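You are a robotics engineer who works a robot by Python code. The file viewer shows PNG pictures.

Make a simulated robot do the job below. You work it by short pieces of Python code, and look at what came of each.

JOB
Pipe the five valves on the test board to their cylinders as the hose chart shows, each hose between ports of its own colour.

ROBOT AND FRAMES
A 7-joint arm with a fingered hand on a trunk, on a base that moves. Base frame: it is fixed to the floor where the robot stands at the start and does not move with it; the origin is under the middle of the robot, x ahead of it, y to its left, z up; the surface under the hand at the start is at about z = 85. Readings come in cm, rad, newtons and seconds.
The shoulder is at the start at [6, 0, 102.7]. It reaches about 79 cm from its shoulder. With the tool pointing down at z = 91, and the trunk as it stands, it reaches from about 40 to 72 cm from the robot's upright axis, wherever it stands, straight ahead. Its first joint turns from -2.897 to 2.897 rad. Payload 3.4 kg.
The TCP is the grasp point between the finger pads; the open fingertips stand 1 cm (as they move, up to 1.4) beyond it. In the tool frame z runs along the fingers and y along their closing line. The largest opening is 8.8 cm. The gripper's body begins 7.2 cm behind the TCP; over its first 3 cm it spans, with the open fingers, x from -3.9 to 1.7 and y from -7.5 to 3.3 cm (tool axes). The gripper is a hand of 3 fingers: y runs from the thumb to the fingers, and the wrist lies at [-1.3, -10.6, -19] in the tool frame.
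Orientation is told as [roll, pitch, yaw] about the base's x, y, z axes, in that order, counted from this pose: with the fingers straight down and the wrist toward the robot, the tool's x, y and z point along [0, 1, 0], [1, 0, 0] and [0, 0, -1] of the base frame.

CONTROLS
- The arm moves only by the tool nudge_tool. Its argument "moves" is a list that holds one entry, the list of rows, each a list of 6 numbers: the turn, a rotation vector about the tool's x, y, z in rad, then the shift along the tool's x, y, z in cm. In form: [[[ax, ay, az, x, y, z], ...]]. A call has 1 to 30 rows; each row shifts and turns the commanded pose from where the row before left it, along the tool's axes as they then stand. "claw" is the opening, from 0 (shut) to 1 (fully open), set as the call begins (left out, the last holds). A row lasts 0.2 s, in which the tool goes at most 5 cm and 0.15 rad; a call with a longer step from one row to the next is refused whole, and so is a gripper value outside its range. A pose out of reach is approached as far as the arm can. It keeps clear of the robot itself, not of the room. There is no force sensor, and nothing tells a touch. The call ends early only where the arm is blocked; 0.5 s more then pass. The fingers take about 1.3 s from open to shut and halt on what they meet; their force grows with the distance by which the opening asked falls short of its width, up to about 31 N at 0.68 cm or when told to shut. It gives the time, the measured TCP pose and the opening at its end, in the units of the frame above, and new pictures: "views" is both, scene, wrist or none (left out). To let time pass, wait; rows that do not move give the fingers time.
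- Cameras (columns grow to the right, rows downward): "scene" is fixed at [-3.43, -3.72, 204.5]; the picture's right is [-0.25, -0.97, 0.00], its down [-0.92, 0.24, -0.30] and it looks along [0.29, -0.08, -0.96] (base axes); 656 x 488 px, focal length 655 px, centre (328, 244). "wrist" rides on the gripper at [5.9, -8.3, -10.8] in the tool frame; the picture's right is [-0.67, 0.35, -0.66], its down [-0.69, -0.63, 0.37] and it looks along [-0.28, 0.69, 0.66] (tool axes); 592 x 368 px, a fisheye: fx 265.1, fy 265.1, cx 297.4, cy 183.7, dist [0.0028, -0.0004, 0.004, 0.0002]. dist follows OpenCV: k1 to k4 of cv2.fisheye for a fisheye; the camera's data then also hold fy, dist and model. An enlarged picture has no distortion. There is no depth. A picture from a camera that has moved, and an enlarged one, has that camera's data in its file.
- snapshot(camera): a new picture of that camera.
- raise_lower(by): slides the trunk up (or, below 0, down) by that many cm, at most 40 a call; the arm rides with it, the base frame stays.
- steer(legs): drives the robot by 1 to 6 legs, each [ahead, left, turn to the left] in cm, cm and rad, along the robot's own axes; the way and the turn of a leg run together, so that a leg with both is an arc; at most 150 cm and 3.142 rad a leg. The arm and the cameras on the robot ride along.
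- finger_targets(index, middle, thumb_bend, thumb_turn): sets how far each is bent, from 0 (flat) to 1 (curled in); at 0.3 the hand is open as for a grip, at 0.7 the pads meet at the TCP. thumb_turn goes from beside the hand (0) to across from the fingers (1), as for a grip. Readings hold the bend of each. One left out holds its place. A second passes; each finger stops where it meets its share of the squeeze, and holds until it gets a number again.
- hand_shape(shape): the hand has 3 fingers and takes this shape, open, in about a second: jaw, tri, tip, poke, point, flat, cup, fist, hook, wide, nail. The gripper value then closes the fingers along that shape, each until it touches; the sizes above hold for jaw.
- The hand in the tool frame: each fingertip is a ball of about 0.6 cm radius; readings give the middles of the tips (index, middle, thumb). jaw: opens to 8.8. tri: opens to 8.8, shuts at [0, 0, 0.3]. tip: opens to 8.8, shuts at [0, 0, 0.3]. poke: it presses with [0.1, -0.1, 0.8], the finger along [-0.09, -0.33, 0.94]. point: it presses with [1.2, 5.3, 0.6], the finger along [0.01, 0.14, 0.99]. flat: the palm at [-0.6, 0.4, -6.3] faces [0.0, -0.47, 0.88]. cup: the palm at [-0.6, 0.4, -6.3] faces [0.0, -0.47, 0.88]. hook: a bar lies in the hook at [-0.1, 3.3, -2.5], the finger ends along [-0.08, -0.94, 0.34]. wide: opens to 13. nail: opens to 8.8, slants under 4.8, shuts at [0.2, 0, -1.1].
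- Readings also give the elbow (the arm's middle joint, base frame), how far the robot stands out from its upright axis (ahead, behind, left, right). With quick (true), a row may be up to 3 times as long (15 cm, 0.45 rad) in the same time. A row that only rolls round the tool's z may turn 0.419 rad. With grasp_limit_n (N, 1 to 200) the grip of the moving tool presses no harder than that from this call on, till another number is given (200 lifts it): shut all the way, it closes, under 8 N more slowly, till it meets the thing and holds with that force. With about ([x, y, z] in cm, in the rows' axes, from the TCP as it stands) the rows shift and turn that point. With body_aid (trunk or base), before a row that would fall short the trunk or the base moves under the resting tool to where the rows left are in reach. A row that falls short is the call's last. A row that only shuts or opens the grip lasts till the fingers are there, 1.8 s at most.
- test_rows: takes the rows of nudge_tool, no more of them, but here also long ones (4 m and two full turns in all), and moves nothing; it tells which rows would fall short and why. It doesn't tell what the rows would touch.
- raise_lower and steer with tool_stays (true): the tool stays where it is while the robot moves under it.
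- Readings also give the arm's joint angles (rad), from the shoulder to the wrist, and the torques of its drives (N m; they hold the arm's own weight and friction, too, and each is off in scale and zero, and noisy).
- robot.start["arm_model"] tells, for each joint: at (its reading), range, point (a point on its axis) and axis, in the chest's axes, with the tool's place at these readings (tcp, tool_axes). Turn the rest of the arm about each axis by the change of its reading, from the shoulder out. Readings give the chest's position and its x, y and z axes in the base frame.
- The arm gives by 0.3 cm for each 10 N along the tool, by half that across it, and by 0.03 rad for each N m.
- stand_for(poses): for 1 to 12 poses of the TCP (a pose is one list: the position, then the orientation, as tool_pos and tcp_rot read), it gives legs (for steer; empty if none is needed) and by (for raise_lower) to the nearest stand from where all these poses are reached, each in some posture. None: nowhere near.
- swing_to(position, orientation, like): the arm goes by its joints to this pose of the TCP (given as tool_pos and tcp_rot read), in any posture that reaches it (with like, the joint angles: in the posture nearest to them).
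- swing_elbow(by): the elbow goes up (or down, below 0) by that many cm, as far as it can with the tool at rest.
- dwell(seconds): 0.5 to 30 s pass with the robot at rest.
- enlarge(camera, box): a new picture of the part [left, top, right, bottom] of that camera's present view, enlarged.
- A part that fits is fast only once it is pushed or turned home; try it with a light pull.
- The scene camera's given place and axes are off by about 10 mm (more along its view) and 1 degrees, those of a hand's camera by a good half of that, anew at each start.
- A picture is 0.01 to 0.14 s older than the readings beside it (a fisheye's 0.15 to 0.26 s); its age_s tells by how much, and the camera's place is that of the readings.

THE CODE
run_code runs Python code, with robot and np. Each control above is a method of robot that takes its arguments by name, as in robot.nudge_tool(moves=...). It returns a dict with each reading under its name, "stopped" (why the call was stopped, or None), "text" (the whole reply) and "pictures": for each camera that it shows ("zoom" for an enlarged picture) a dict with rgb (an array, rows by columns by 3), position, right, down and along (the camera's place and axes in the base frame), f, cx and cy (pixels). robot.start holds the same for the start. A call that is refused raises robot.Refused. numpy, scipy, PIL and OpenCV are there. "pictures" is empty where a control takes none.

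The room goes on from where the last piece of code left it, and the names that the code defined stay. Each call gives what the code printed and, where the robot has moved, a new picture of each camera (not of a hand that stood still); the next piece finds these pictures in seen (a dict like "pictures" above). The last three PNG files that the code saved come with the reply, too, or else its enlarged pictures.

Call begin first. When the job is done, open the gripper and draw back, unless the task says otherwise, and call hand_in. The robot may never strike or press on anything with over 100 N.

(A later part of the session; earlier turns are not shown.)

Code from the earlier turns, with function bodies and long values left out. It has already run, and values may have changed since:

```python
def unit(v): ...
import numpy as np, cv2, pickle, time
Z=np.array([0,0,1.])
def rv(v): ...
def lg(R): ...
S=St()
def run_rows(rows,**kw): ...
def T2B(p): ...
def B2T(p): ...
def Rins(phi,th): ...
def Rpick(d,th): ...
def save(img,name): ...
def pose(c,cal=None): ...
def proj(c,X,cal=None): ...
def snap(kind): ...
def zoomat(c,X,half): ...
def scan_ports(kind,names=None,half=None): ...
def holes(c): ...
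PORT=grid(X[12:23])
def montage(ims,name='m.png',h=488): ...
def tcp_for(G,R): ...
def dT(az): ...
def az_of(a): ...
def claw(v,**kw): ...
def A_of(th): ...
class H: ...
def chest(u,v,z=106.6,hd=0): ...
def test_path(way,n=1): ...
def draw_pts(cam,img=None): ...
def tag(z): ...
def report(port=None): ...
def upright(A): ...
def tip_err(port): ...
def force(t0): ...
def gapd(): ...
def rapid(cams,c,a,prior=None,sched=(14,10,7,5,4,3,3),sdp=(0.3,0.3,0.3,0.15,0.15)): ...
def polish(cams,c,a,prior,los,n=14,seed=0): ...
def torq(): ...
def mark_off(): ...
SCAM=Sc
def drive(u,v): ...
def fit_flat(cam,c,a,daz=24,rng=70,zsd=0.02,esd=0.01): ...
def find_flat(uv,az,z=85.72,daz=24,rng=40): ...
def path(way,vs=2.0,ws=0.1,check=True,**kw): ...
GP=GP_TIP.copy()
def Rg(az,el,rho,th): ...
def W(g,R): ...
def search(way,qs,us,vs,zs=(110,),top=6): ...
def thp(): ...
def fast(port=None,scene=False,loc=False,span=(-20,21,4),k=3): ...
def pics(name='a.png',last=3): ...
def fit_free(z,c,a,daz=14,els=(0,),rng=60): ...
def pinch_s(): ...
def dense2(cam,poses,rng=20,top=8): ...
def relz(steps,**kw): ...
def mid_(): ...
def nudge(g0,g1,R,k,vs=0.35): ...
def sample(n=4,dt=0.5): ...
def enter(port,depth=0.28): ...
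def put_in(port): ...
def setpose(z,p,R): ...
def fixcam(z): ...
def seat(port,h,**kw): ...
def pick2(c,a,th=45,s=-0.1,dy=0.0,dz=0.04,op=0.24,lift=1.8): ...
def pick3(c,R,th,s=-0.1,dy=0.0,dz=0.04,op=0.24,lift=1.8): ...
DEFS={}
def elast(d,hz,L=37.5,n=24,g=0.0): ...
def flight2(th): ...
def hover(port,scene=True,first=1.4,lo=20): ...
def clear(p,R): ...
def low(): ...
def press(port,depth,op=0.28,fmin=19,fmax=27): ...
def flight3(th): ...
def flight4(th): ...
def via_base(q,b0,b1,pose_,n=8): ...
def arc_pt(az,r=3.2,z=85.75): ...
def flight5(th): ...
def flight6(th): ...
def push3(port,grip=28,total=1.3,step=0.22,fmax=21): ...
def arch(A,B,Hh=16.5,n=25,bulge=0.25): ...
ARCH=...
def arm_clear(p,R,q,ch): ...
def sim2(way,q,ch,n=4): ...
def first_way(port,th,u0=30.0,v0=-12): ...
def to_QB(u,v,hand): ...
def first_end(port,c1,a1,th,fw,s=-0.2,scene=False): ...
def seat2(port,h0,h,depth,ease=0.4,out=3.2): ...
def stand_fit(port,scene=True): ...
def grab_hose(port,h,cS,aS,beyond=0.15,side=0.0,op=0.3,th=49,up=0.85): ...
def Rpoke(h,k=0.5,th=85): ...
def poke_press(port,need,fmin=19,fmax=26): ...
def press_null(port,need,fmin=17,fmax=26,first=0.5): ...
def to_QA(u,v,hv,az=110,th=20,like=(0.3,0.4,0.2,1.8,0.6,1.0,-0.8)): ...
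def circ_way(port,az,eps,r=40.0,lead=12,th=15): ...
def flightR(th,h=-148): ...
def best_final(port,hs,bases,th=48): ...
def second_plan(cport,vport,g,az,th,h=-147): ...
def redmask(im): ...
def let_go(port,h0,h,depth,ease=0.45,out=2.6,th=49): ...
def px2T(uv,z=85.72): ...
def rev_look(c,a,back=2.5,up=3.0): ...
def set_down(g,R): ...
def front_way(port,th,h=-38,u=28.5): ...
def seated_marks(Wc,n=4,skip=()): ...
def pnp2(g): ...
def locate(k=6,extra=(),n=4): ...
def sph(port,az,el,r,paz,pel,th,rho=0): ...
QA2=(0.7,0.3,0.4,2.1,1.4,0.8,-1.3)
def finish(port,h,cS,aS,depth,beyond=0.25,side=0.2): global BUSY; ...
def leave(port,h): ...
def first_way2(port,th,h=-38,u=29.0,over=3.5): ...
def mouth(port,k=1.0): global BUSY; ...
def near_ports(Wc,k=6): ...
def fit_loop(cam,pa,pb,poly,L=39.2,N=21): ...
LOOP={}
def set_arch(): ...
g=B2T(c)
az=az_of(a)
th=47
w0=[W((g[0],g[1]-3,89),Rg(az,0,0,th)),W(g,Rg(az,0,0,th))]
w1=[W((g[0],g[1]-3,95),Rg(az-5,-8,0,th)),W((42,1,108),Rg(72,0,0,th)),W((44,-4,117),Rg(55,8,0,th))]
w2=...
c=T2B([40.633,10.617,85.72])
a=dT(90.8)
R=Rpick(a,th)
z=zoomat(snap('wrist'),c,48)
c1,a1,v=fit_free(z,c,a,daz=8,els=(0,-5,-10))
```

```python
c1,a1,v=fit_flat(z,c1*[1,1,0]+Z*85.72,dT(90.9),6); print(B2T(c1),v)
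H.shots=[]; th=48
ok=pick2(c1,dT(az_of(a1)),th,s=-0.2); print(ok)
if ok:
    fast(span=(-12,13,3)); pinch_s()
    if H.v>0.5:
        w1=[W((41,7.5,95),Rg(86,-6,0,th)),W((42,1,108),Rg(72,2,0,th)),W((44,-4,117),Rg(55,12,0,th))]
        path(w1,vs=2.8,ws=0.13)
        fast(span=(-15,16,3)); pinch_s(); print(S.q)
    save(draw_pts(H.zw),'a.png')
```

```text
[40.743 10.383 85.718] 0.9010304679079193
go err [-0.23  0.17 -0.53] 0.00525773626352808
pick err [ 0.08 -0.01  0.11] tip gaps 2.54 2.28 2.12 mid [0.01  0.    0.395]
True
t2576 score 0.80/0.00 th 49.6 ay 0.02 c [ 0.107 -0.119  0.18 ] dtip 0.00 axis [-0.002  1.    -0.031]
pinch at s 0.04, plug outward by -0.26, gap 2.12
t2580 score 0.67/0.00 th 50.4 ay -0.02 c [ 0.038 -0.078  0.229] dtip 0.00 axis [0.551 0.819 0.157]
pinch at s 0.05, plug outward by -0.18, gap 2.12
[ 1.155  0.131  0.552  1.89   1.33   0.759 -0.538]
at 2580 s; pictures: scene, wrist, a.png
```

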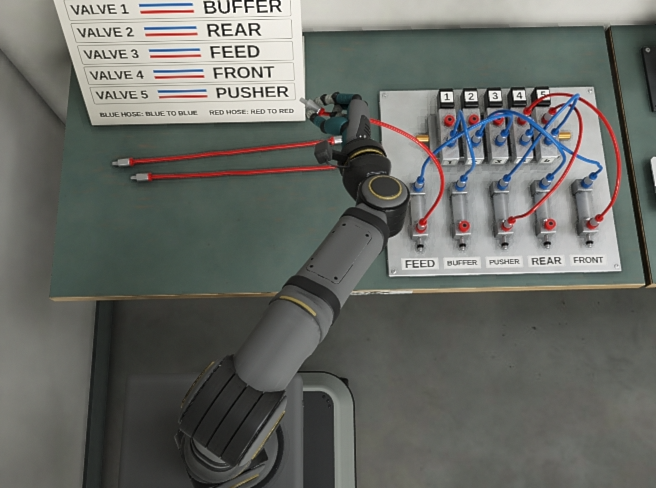

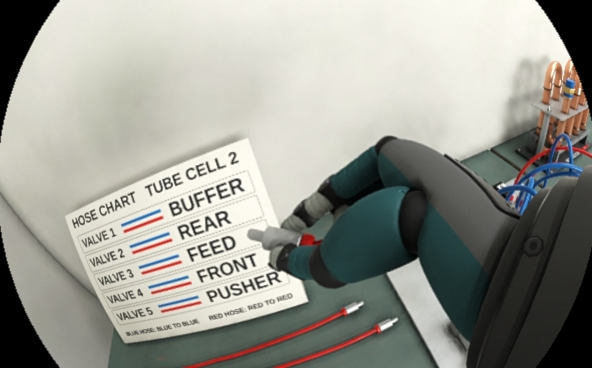

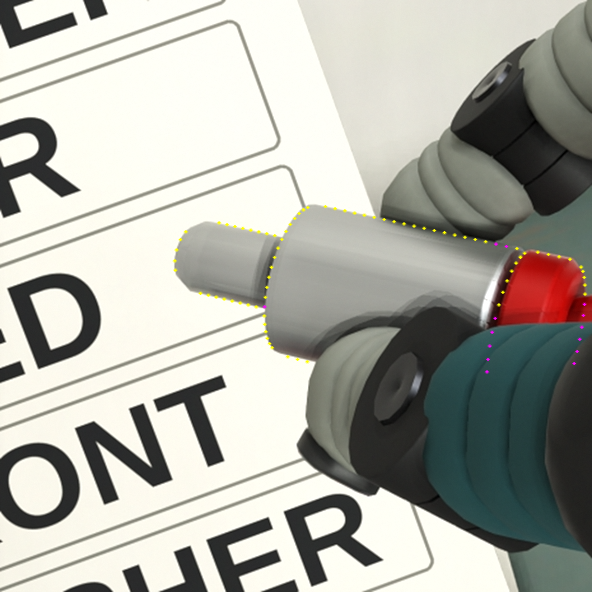

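```python
b=B2T(S.cp); drive(b[0]+6,b[1]-13)
wq=[W((49,-20,118),Rg(18,12,0,th))]
sim2([(S.p,S.R)]+wq,S.q,(S.cp,None)); path(wq,vs=2.5,ws=0.12)
fast(span=(-15,16,3)); pinch_s(); print(S.q,B2T(S.cp))
montage([zoomat(SCAM,T2B((42,-28,104)),110)['rgb'],snap('wrist')['rgb']],'a.png',480)
```

```text
[ 50.  -16.9 117.2] q [ 1.15  0.12  0.55  1.9   1.34  0.76 -0.54] err 0.00 fore 9.0 hand 8.0 chart 9.0
[ 48.8 -20.1 118.1] q [ 1.1  -0.2   0.62  2.16  1.74  0.14 -0.44] err 0.00 fore 9.0 hand 8.1 chart 9.0
t2585 score 0.59/0.00 th 53.9 ay -0.03 c [ 0.054 -0.104  0.197] dtip 0.00 axis [0.934 0.341 0.103]
pinch at s 0.08, plug outward by -0.21, gap 2.12
[ 1.086 -0.187  0.611  2.152  1.752  0.133 -0.461] [ -3.051  -2.882 110.1  ]
at 2585 s; pictures: scene, wrist, a.png
```

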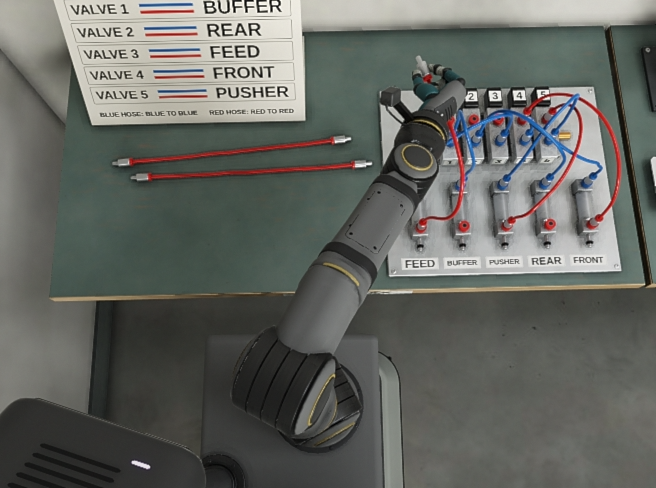

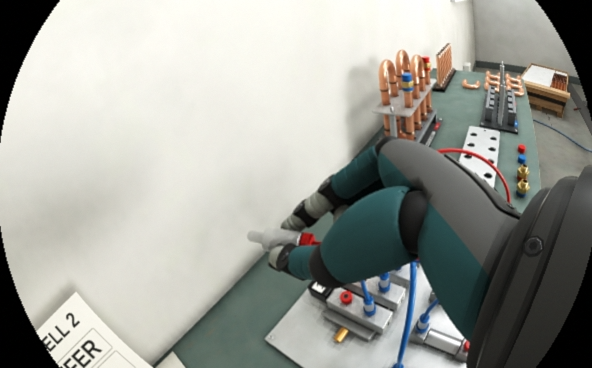

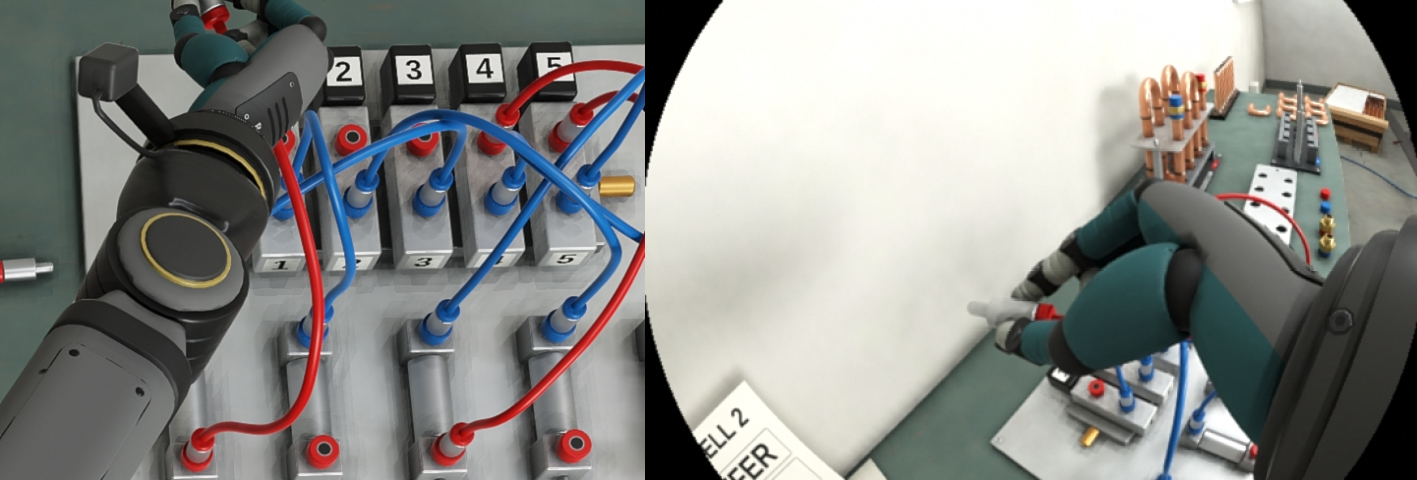

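```python
wq=[W((49.5,-23,118),Rg(-8,10,0,th))]
path(wq,vs=2.5,ws=0.12); print(S.q)
drive(1.8,-22); print(B2T(S.p))
fast(span=(-15,16,3)); pinch_s(); print(S.q,B2T(S.cp))
montage([zoomat(SCAM,T2B((42,-32,104)),110)['rgb'],snap('wrist')['rgb']],'a.png',480)
```

```text
[ 1.011 -0.073  0.773  2.032  1.813 -0.532 -0.298]
[ 53.983 -42.092 118.13 ]
t2588 score 0.76/0.00 th 50.1 ay -0.03 c [ 0.077 -0.116  0.189] dtip 0.00 axis [ 0.985 -0.107  0.137]
pinch at s 0.05, plug outward by -0.24, gap 2.12
[ 1.011 -0.075  0.773  2.032  1.815 -0.531 -0.298] [  1.84  -21.994 110.06 ]
at 2588 s; pictures: scene, wrist, a.png
```

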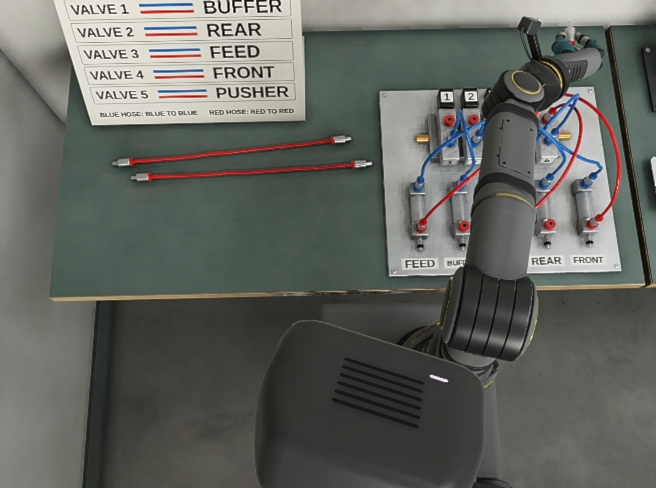

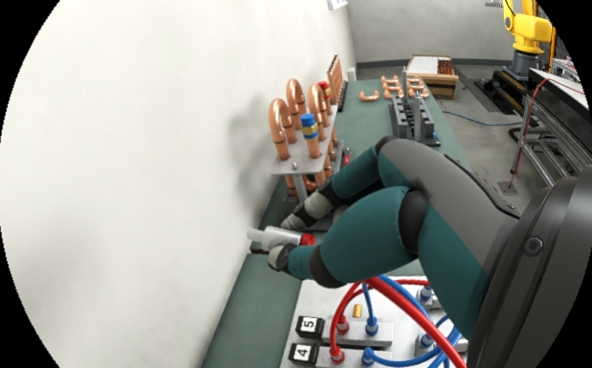

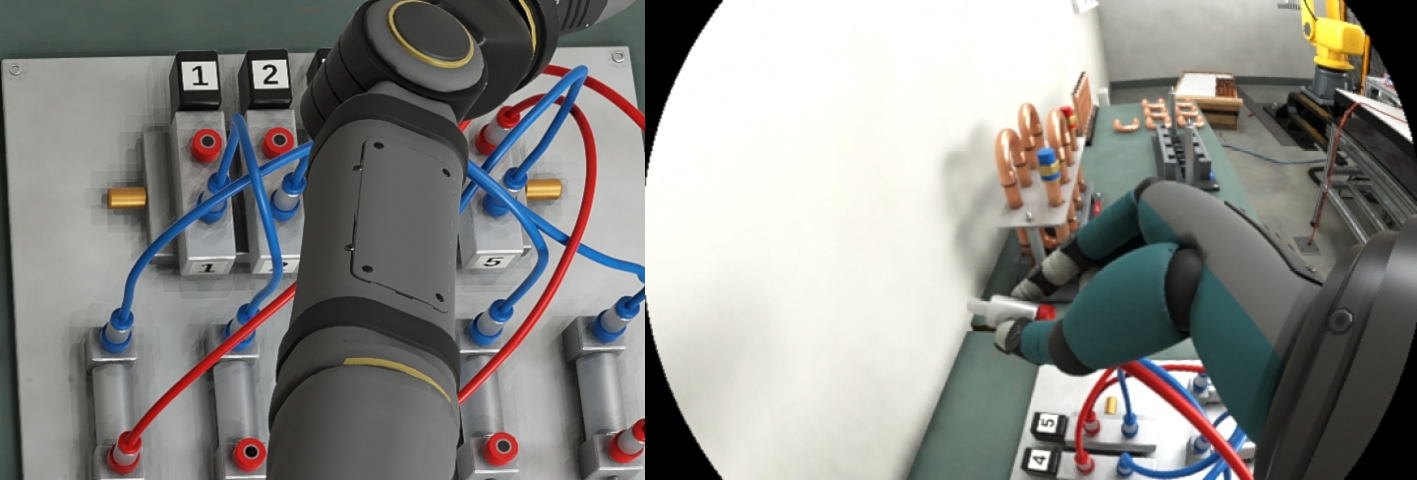

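```python
wq=[W((57,-36.5,113),Rg(-18,-2,6,th)),W((58,-37,104),Rg(-10,-28,24,th))]
wr=[W((56.3,-37.7,98),Rg(0,-55,36,th)),W((54.3,-37.9,95.2),Rins(-143,44))]
sim2([(S.p,S.R)]+wq+wr,S.q,(S.cp,None)); print(test_path(wq+wr))
H.t0=torq(); path(wq,vs=2.0,ws=0.12)
fast(span=(-15,16,3)); pinch_s(); print(S.q)
montage([zoomat(SCAM,T2B((42,-32,102)),100)['rgb'],snap('wrist')['rgb']],'a.png',480)
```

```text
[ 54.  -42.1 118.1] q [ 1.   -0.08  0.75  2.04  1.82 -0.52 -0.3 ] err 0.00 fore 9.0 hand 8.8 chart 9.0
[ 56.8 -36.4 113.2] q [ 0.72  0.34  0.9   1.79  1.71 -1.25 -0.3 ] err 0.00 fore 9.0 hand 6.7 chart 9.0
[ 57.9 -36.9 104.2] q [ 0.57  0.61  0.78  1.7   1.56 -1.35 -0.75] err 0.00 fore 5.3 hand 2.9 chart 9.0
[ 56.3 -37.6  98.3] q [ 0.54  0.69  0.71  1.72  1.51 -1.28 -1.24] err 0.00 fore 1.4 hand -0.0 chart 9.0
[ 54.4 -37.8  95.4] q [ 0.34  0.99  0.6   1.25  1.71 -1.6  -1.97] err 0.00 fore 0.8 hand 1.3 chart 9.0
True
t2591 score 0.73/0.00 th 51.2 ay -0.05 c [ 0.076 -0.114  0.207] dtip 0.00 axis [ 0.838 -0.132 -0.529]
pinch at s 0.05, plug outward by -0.22, gap 2.12
[ 0.552  0.609  0.768  1.693  1.562 -1.353 -0.744]
at 2591 s; pictures: scene, wrist, a.png
```

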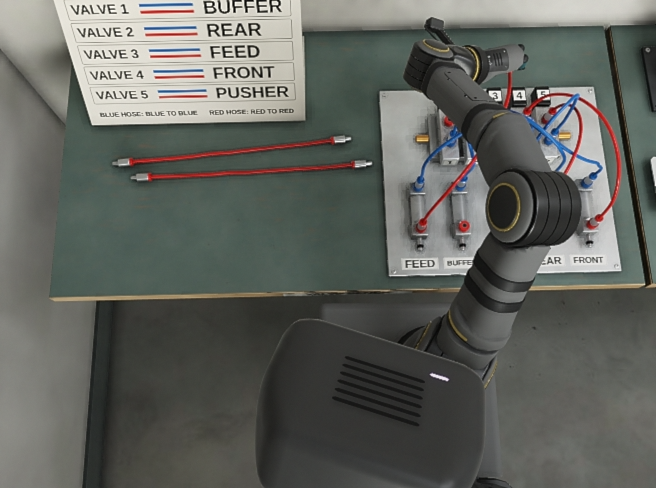

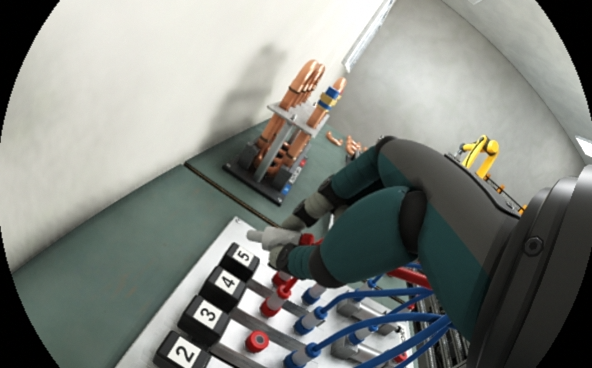

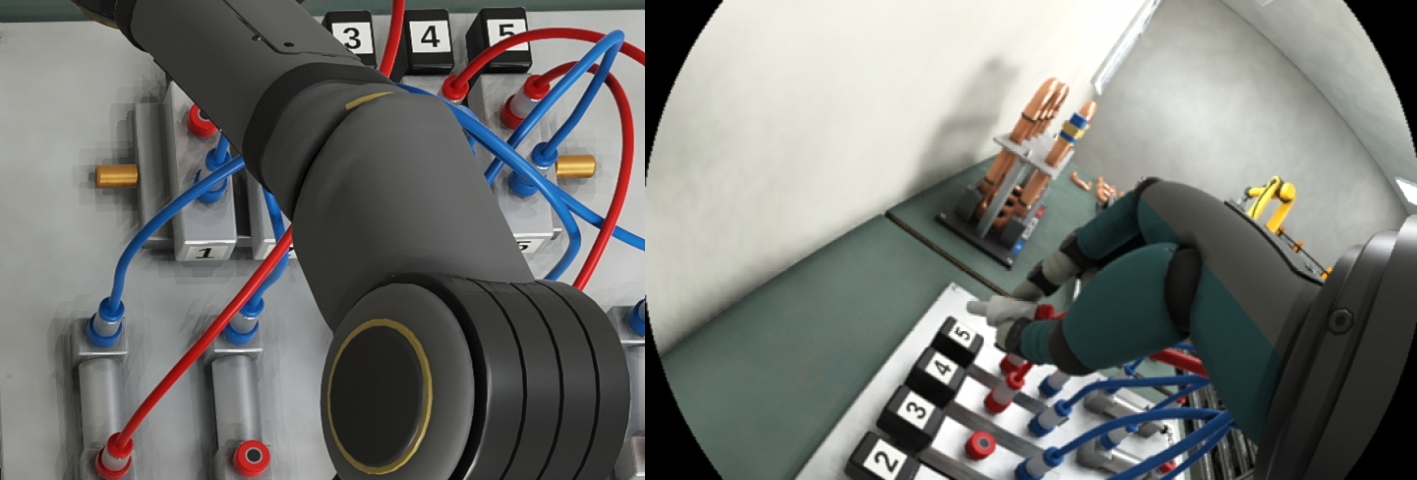

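```python
port='v3r'
path([W((56.0,-37.7,97.8),Rg(0,-55,36,50))],vs=2.0,ws=0.12)
fast(port,loc=True,span=(-15,13,3),k=4); pinch_s()
if H.v>0.5 and thp()>33:
    relz([(Z*1.1-tip_err(port),upright(H.A)*0.6,0.9)],ws=0.12)
    fast(port,loc=True,span=(-12,10,3),k=4); pinch_s(); print(S.q, 'h',az_of(S.R[:,2]))
pics(last=2)
```

```text
pnp fallback: few marks ['v4b']
t2592 score 0.79/0.00 th 52.9 ay -0.04 c [ 0.068 -0.104  0.222] dtip -0.00 axis [ 0.517  0.011 -0.856] tip-port [ 3.31  -0.333  3.834]
   hole shift None gap 2.12
pinch at s 0.05, plug outward by -0.21, gap 2.12
  pnp fallback: bad 8.2 ['v3r', 'v1r', 'v2r']
t2594 score 0.77/0.00 th 52.8 ay -0.04 c [ 0.075 -0.112  0.207] dtip -0.00 axis [ 0.219  0.01  -0.976] tip-port [-0.043  0.161  1.003]
   hole shift None gap 2.12
pinch at s 0.05, plug outward by -0.22, gap 2.12
[ 0.534  0.784  0.728  1.646  1.627 -1.382 -1.524] h -126.76086819012514
at 2594 s; pictures: scene, wrist, a.png
```

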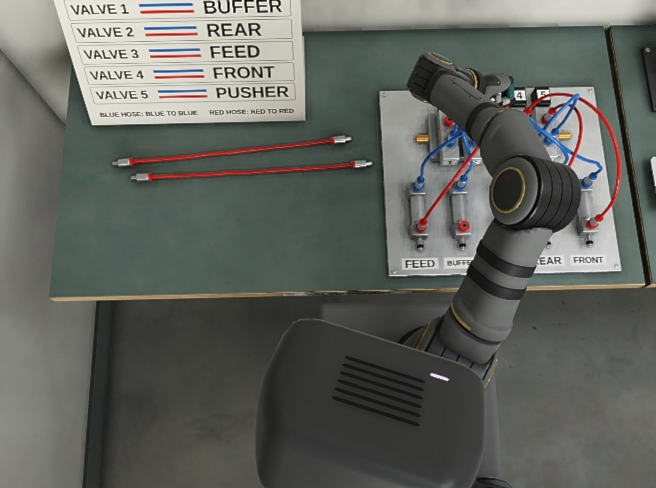

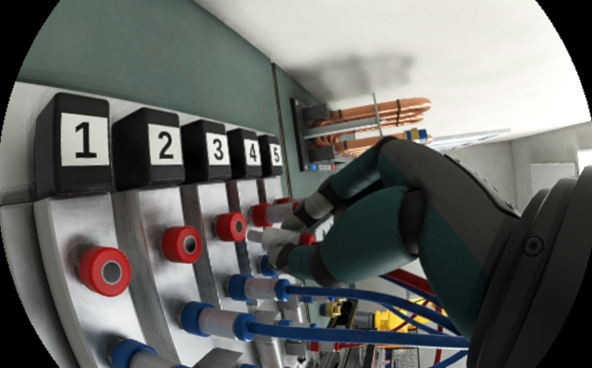

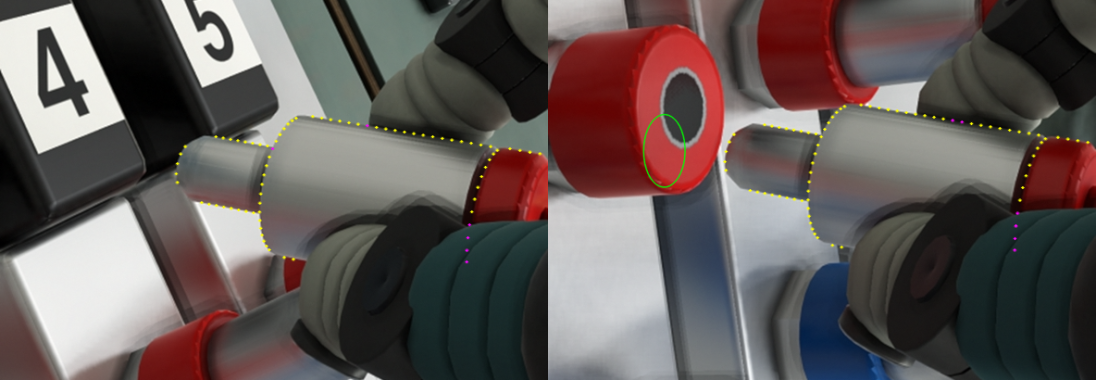

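```python
H.good=(np.zeros(3),np.eye(3))
Wc=snap('wrist'); g=scan_ports('wrist',['v3r','v2r','v1r'])
ims=[]
for n,(cm,mu,ax) in g.items():
    z=zoomat(Wc,PORT[n],48); print(n,np.round(mu,1),np.round(ax,1),'raw resid',np.round(proj(cm,PORT[n])-mu,1))
    im=z['rgb'].copy()
    for col,m,a_ in holes(z): cv2.circle(im,(int(m[0]),int(m[1])),3,(0,255,0),-1); print('   ',col,np.round(m,1),np.round(a_,1))
    ims.append(im)
montage(ims,'a.png',400)
print({k:round(v[4],2) for k,v in seated_marks(Wc).items()})
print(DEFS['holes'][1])
```

```text
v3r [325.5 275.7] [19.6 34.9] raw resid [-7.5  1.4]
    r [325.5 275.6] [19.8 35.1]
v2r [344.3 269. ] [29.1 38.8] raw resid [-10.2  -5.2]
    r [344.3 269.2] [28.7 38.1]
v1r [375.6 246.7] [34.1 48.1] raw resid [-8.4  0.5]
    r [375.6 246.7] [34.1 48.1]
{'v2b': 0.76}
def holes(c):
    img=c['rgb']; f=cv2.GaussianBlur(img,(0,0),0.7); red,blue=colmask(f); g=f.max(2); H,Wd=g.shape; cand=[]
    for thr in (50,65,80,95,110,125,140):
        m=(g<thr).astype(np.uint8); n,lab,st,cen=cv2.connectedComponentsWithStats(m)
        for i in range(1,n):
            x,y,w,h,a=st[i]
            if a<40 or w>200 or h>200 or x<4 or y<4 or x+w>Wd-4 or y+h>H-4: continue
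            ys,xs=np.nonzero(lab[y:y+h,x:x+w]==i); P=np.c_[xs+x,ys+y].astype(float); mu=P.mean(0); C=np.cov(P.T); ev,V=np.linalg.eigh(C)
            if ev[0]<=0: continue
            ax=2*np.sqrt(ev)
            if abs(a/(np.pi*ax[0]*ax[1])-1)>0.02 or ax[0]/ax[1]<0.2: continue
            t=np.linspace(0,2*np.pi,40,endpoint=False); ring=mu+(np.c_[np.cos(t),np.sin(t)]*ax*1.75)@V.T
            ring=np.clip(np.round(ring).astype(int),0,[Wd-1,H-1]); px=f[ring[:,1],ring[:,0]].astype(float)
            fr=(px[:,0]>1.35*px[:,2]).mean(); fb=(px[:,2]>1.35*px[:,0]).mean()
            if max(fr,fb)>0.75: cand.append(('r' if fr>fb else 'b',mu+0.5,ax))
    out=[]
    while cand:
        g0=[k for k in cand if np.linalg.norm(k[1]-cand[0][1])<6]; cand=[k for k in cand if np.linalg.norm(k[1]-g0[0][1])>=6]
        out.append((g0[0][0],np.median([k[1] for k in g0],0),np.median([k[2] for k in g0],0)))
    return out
at 2594 s; pictures: a.png
```

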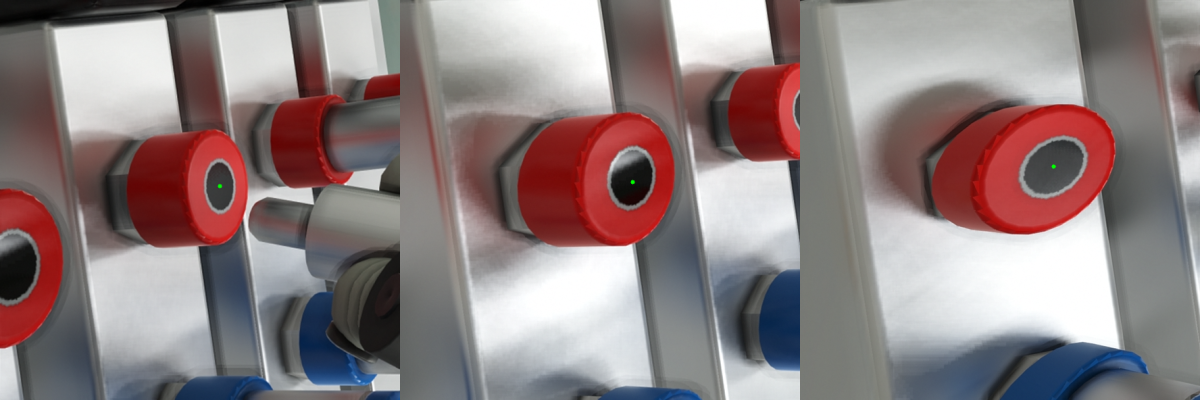

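```python
fast(port,loc=True,span=(-6,7,3),k=4)
if H.g:
    w=lg(rv(Z*np.radians(-6))@rv(upright(H.A)))
    relz([(Z*0.6-tip_err(port),w,0.6)],ws=0.1)
    ok=hover(port,scene=False,first=0); print(ok,S.q,az_of(S.R[:,2]))
pics(last=2)
```

```text
pnp v3r:0.1 v1r:0.1 v2b:0.5 true-read [0.04 0.18 0.06]
t2594 score 0.77/0.00 th 52.8 ay -0.04 c [ 0.077 -0.112  0.206] dtip 0.00 axis [ 0.223  0.006 -0.975] tip-port [-0.411  0.691  1.045]
   hole shift [0.184 0.117] gap 2.12
  pnp v3r:0.9 v1r:1.1 v2r:1.7 v2b:0.7 v3b:0.4 true-read [-0.01  0.19  0.04]
t2595 score 0.72/0.00 th 46.9 ay -0.04 c [ 0.082 -0.097  0.258] dtip -0.00 axis [ 0.084  0.044 -0.996] tip-port [0.048 0.    0.546]
   hole shift [0.88 0.49] gap 2.12
  pnp v3r:0.2 v1r:0.1 v2b:0.5 v3b:0.4 true-read [0.   0.15 0.15]
t2597 score 0.73/0.00 th 43.1 ay -0.03 c [ 0.104 -0.143  0.229] dtip -0.00 axis [ 0.072  0.029 -0.997] tip-port [0.156 0.133 0.638]
   hole shift [ 2.845 -0.089] gap 2.12
  pnp v3r:0.1 v2r:0.0 v2b:0.2 v3b:0.3 true-read [0.06 0.04 0.07]
t2600 score 0.63/0.00 th 39.4 ay -0.04 c [ 0.144 -0.174  0.066] dtip 0.00 axis [ 0.042  0.04  -0.998] tip-port [0.256 0.182 0.648]
   hole shift [-0.614 -0.387] gap 2.12
  pnp v3r:0.8 v1r:0.8 v2r:1.1 v2b:1.3 v3b:0.9 true-read [-0.27  0.14  0.05]
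t2602 score 0.60/0.00 th 37.6 ay -0.04 c [ 0.159 -0.17   0.077] dtip -0.00 axis [ 0.025  0.017 -1.   ] tip-port [0.026 0.085 0.548]
   hole shift [0.297 0.552] gap 2.12
True [ 0.276  1.131  0.592  1.044  1.669 -1.756 -1.993] -147.9815419806315
at 2603 s; pictures: scene, wrist, a.png
```

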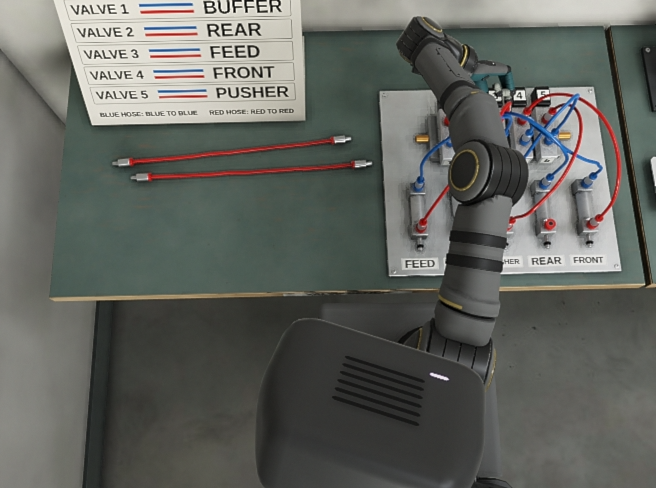

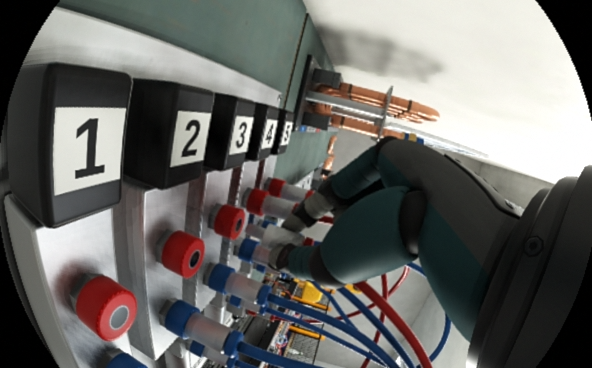

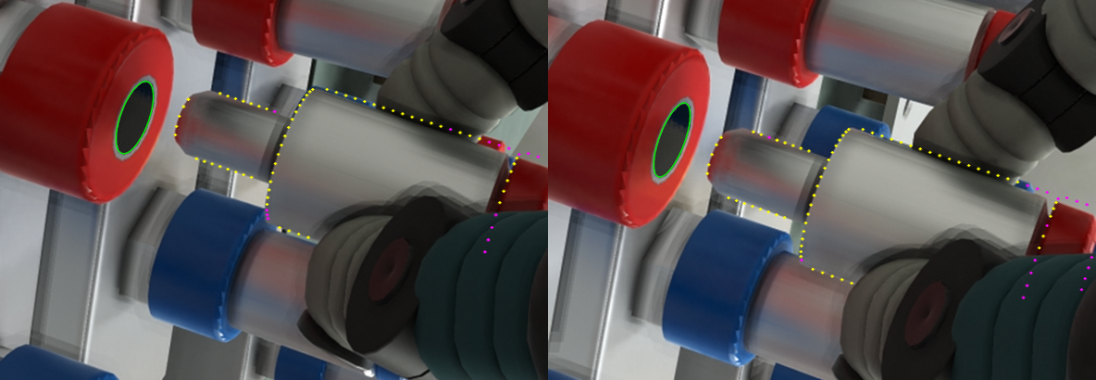

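```python
e=tip_err(port); H.t0=torq(); BUSY={port}
relz([(-e*[1,1,0]+dT(-148)*0.03,np.zeros(3),0.2),(-Z*(e[2]+0.32),np.zeros(3),0.25)]); F=force(H.t0); print('force',np.round(F,1))
save(zoomat(snap('wrist'),PORT[port]+Z*1.2,46)['rgb'],'a.png')
```

```text
force [-0.5 -0.6  0.6]
at 2605 s; pictures: scene, wrist, a.png
```

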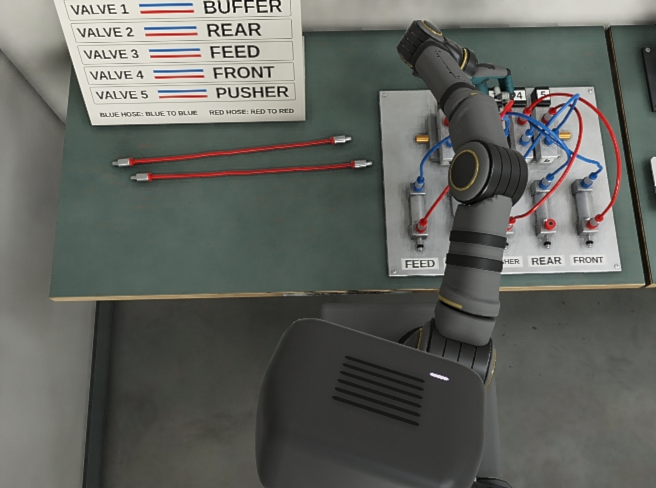

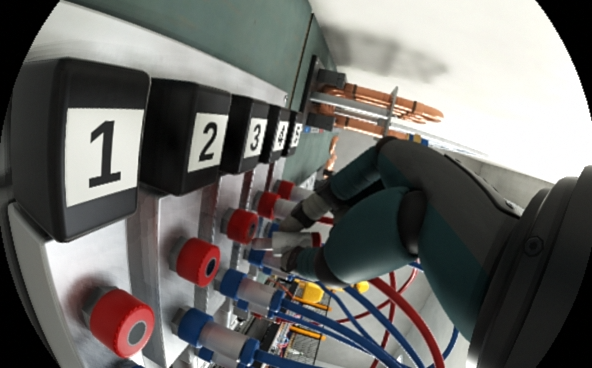

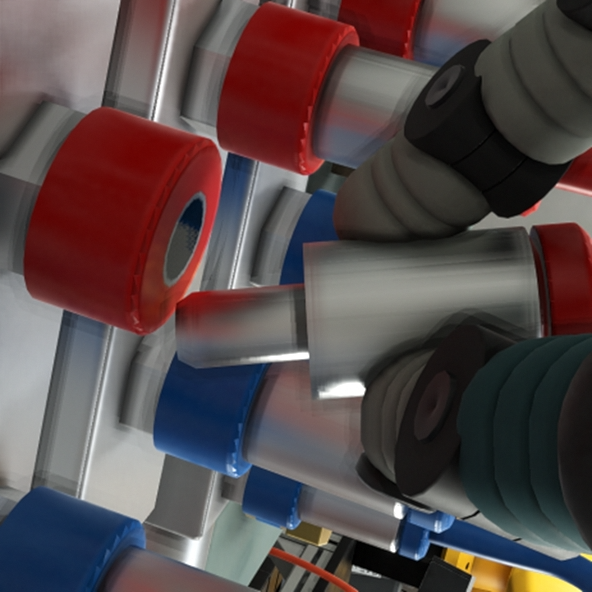

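```python
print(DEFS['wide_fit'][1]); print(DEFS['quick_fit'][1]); print(S.tips,gapd())
Wc=snap('wrist'); zraw=zoomat(Wc,S.p+S.R@(GP+np.array([0.3,0,0.3])),46); zsc=zoomat(SCAM,T2B((50,-36,100)),60); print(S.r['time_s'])
montage([zraw['rgb'],zsc['rgb']],'a.png',560)
```

```text
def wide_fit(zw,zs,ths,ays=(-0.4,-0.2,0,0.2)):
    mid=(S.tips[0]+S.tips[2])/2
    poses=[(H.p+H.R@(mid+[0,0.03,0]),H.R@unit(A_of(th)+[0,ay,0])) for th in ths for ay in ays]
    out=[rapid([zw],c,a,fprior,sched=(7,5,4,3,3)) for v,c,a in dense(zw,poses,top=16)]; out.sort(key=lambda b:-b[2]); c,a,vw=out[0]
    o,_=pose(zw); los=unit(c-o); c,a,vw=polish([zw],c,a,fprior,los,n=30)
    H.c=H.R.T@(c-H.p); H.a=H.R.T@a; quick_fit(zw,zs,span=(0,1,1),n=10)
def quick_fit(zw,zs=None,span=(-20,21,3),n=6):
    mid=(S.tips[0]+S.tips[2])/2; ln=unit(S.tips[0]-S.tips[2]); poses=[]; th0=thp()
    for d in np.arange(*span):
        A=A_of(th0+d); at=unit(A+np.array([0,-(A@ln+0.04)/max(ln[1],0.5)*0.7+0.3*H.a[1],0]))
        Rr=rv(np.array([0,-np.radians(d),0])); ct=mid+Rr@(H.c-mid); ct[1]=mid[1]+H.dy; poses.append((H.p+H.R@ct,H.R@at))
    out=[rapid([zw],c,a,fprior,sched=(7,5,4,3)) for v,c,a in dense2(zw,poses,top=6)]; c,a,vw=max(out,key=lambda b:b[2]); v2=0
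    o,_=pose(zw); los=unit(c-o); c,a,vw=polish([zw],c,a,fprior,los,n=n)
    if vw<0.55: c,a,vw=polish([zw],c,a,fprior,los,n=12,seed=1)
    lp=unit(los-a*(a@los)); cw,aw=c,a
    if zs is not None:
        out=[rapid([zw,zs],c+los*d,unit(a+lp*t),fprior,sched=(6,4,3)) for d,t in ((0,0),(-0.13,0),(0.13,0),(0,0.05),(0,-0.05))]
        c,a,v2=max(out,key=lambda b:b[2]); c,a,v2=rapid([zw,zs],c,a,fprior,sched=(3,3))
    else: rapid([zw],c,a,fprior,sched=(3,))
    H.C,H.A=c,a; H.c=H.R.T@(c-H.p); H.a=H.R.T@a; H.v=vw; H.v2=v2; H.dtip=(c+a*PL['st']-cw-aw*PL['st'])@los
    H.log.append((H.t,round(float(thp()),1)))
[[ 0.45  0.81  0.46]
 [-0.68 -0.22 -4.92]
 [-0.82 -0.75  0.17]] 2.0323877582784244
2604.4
at 2605 s; pictures: a.png
```

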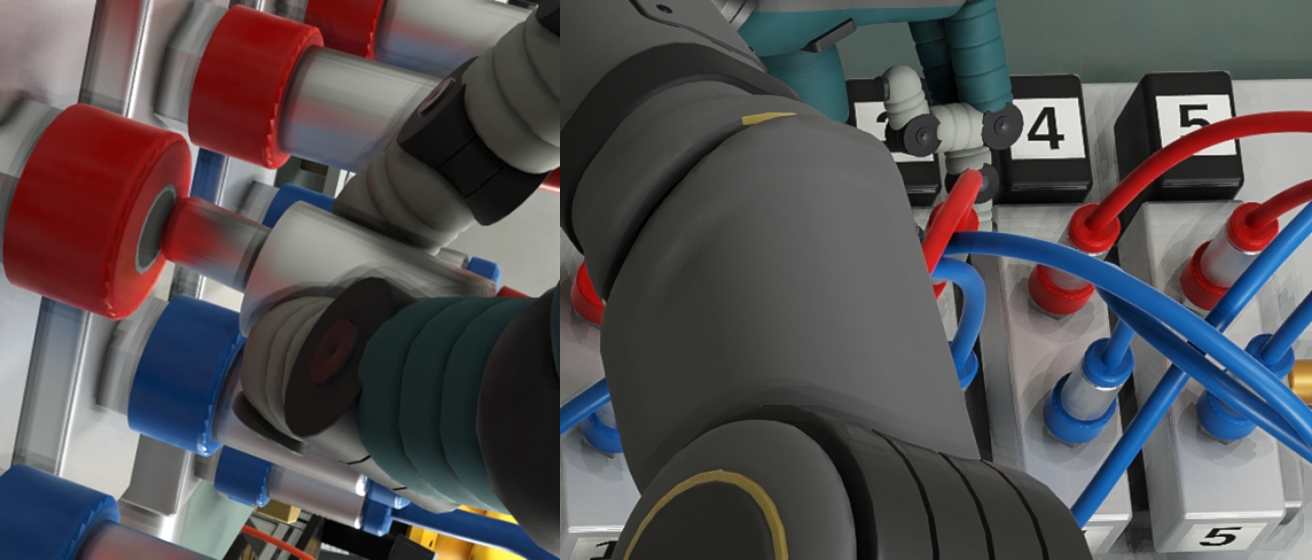

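```python
r=robot.snapshot(camera='wrist'); print(r['text'][:600])
z1=zoomat(Wc,PORT[port]+Z*1.6,46); z2=zoomat(Wc,PORT[port]+Z*1.6,46)
montage([z1['rgb'],z2['rgb']],'a.png',560)
```

```text
taken
at 2605 s; pictures: a.png
```

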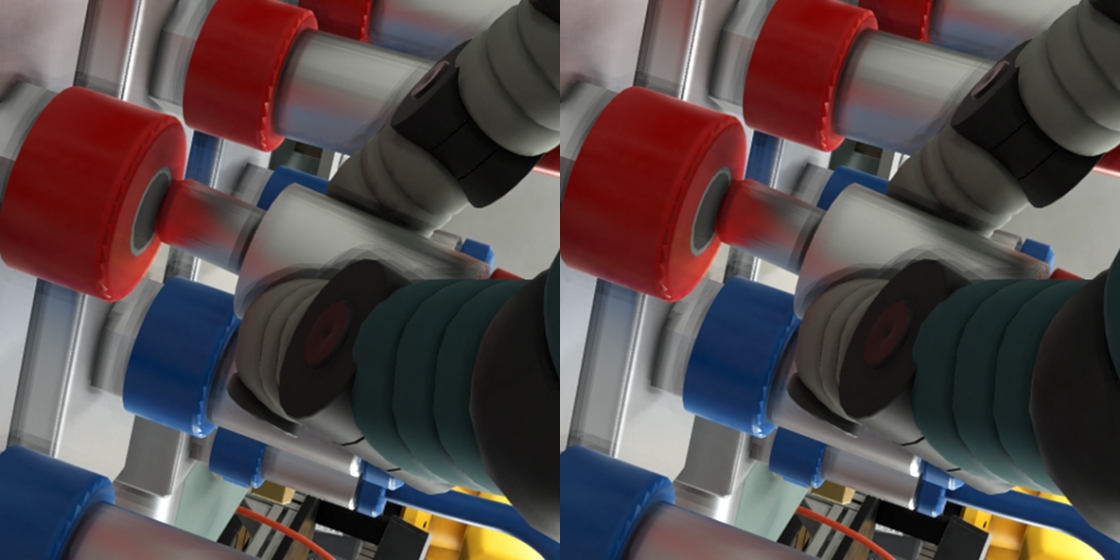

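```python
run_rows([[0.]*6]); print(S.tips,gapd(),np.round(force(H.t0),1))
Wc=snap('wrist'); z=zoomat(Wc,S.p+S.R@(GP+np.array([0.5,0,0.3])),46)
BUSY=set(); locate(k=4,extra=[port]); mark_off(); H.dR=H.R@S.R.T
zw=tag(fixcam(z)); H.t=S.r['time_s']
mid=mid_(); poses=[(H.p+H.R@(mid-s*A_of(t)),H.R@unit(A_of(t)+[0,ay,0])) for t in range(14,47,4) for ay in (-0.1,0.05,0.2) for s in (0.3,)]
out=[rapid([zw],c,a,None,sched=(7,5,4,3,3)) for v,c,a in dense2(zw,poses,top=12,rng=30)]; c,a,v=max(out,key=lambda b:b[2])
c,a,v=polish([zw],c,a,None,unit(c-pose(zw)[0]),n=24); rapid([zw],c,a,None,sched=(3,))
H.C,H.A=c,a; H.c=H.R.T@(c-H.p); H.a=H.R.T@a; H.v=v; H.shots.append((zw,None,port,c.copy())); report(port); pinch_s(); pics(last=1)
```

```text
[[ 0.05  0.82  0.37]
 [-0.68 -0.22 -4.92]
 [ 0.07 -0.98  0.29]] 1.8018878988438762 [-0.8  0.2 -0.5]
  pnp v3r:1.1 v1r:0.4 v2r:1.0 v2b:0.7 v3b:1.3 true-read [-0.12  0.07  0.11]
t2606 score 0.75/0.00 th 37.2 ay -0.08 c [-0.164  0.011  0.157] dtip -0.00 axis [ 0.011  0.059 -0.998] tip-port [-0.214 -0.272 -0.063]
pinch at s 0.29, plug outward by -0.00, gap 1.80
at 2606 s; pictures: scene, wrist, a.png
```

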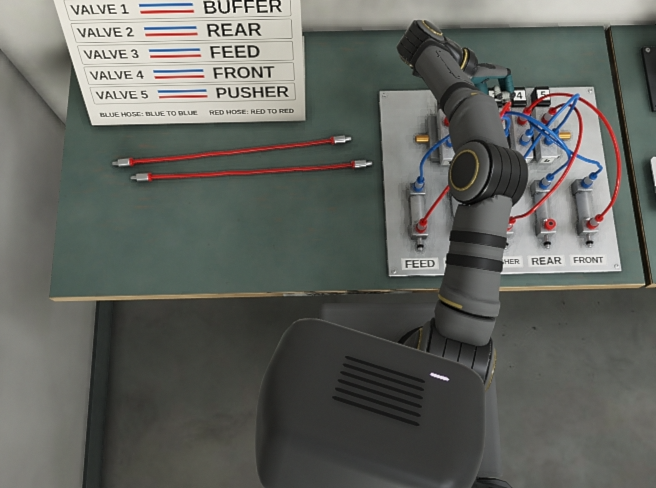

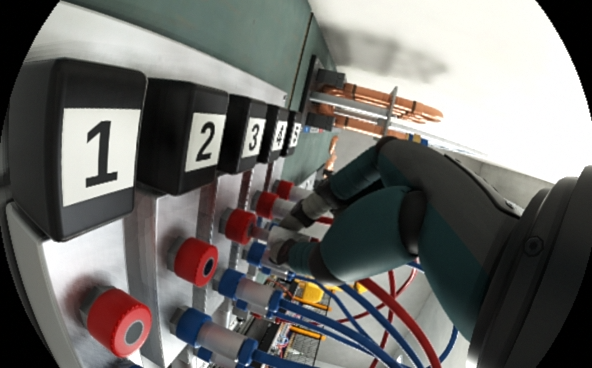

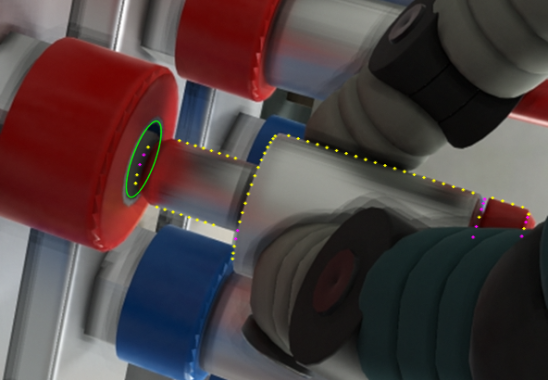

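```python
relz([(Z*0.35,np.zeros(3),0.15),(T2B([0.12,0.17,0]),np.zeros(3),0.15)])
fast(port,loc=False,span=(-9,7,3)); pinch_s(); pics(last=1)
```

```text
t2607 score 0.80/0.00 th 38.3 ay -0.03 c [-0.168 -0.013  0.221] dtip -0.00 axis [ 0.022  0.006 -1.   ] tip-port [-0.203 -0.265  0.204]
   hole shift [6.271 5.776] gap 1.96
pinch at s 0.26, plug outward by -0.05, gap 1.96
at 2607 s; pictures: scene, wrist, a.png
```

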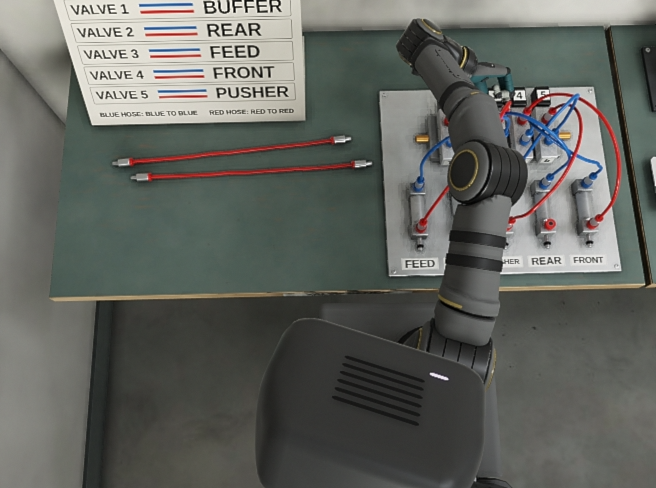

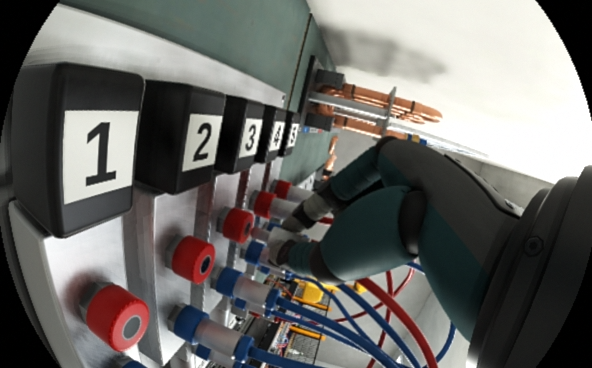

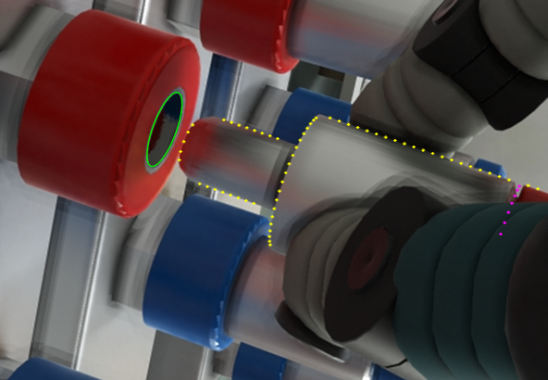

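```python
relz([(T2B([0.2,0.25,0.05]),np.zeros(3),0.25)])
fast(port,loc=True,span=(-6,7,3),k=4); pinch_s(); pics(last=1)
```

```text
pnp v2r:0.8 v3r:0.3 v1r:0.4 v2b:1.3 v3b:0.6 true-read [ 0.04  0.12 -0.07]
t2608 score 0.76/0.00 th 37.4 ay -0.04 c [-0.27   0.015  0.263] dtip -0.00 axis [ 0.014  0.018 -1.   ] tip-port [-0.047  0.002  0.233]
   hole shift [-0.071  0.048] gap 1.87
pinch at s 0.26, plug outward by 0.07, gap 1.87
at 2608 s; pictures: scene, wrist, a.png
```

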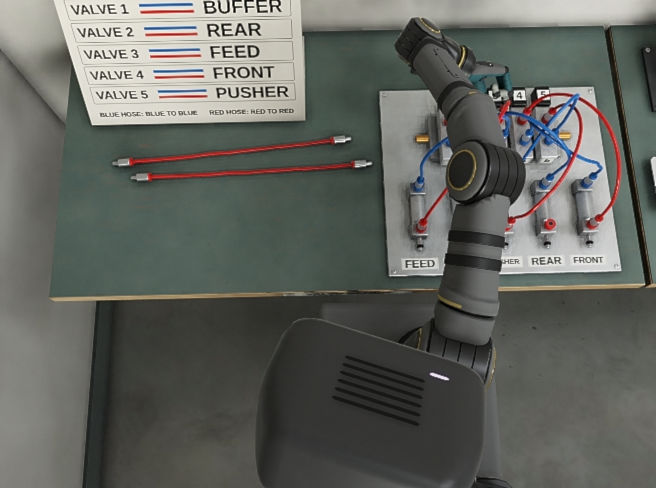

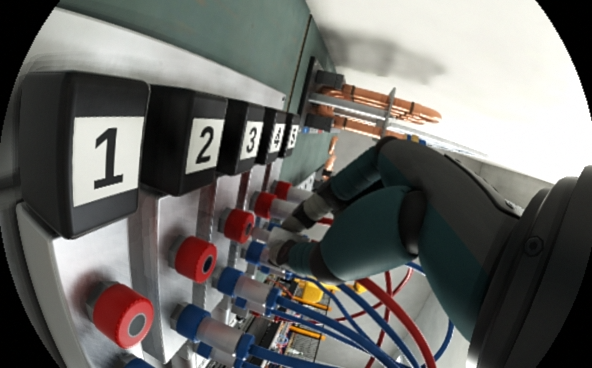

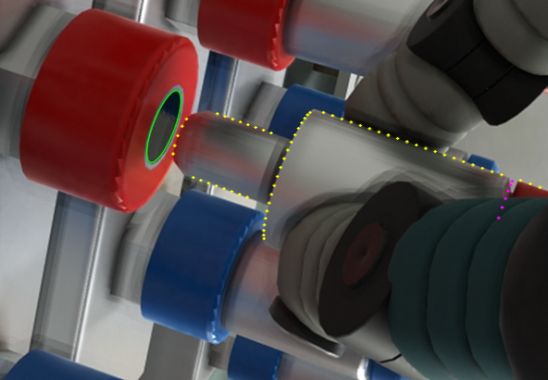

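```python
H.t0=torq(); BUSY={port}
relz([(T2B([0.08,0.03,-0.1]),np.zeros(3),0.15),(-Z*0.48,np.zeros(3),0.2)]); F=force(H.t0); print('force',np.round(F,1),gapd(),S.tips)
save(zoomat(Wc,PORT[port]+Z*1.2,46)['rgb'],'a.png')
```

```text
force [-1.2  1.8 -4.5] 1.9526648457940752 [[ 0.41  0.84  0.36]
 [-0.68 -0.22 -4.92]
 [-0.32 -0.96  0.16]]
at 2610 s; pictures: scene, wrist, a.png
```

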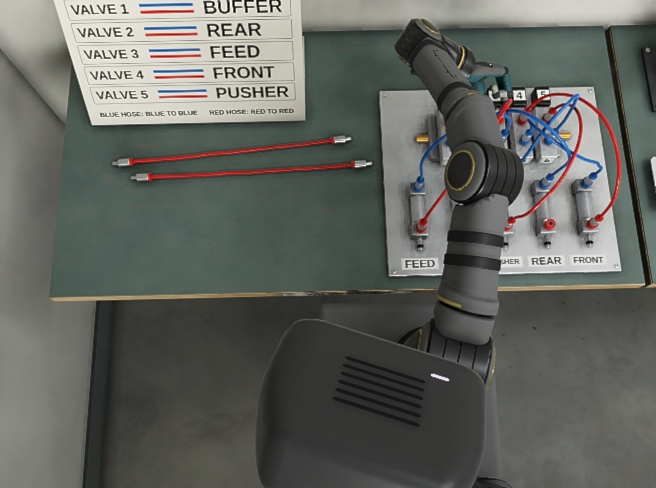

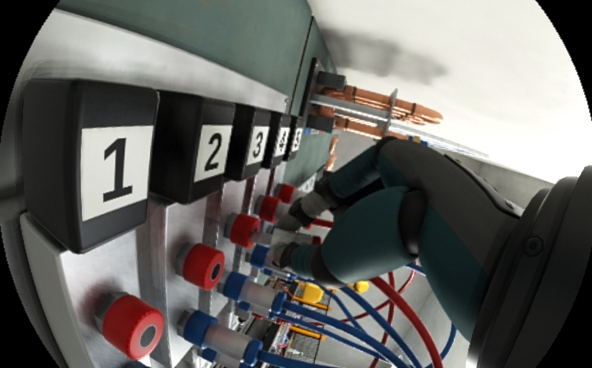

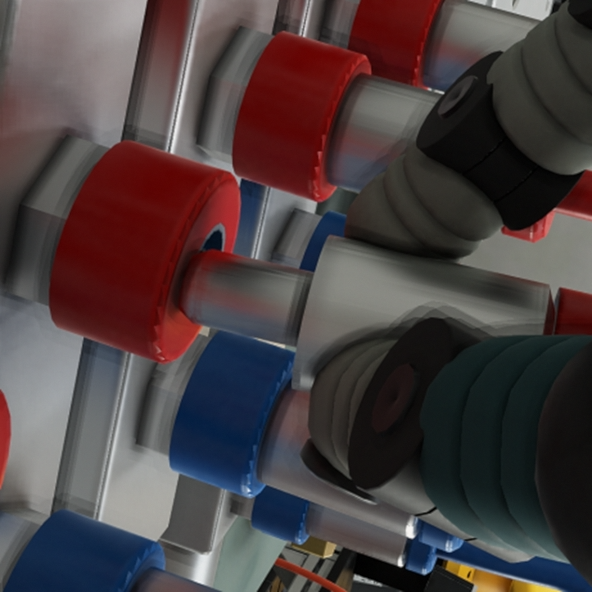

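```python
z=zoomat(Wc,PORT[port]+Z*1.2,46); save(z['rgb'],'a.png'); print(S.p, H.p)
```

```text
[ 45.74 -48.29  93.94] [ 45.658 -48.159  93.9  ]
at 2610 s; pictures: a.png
```

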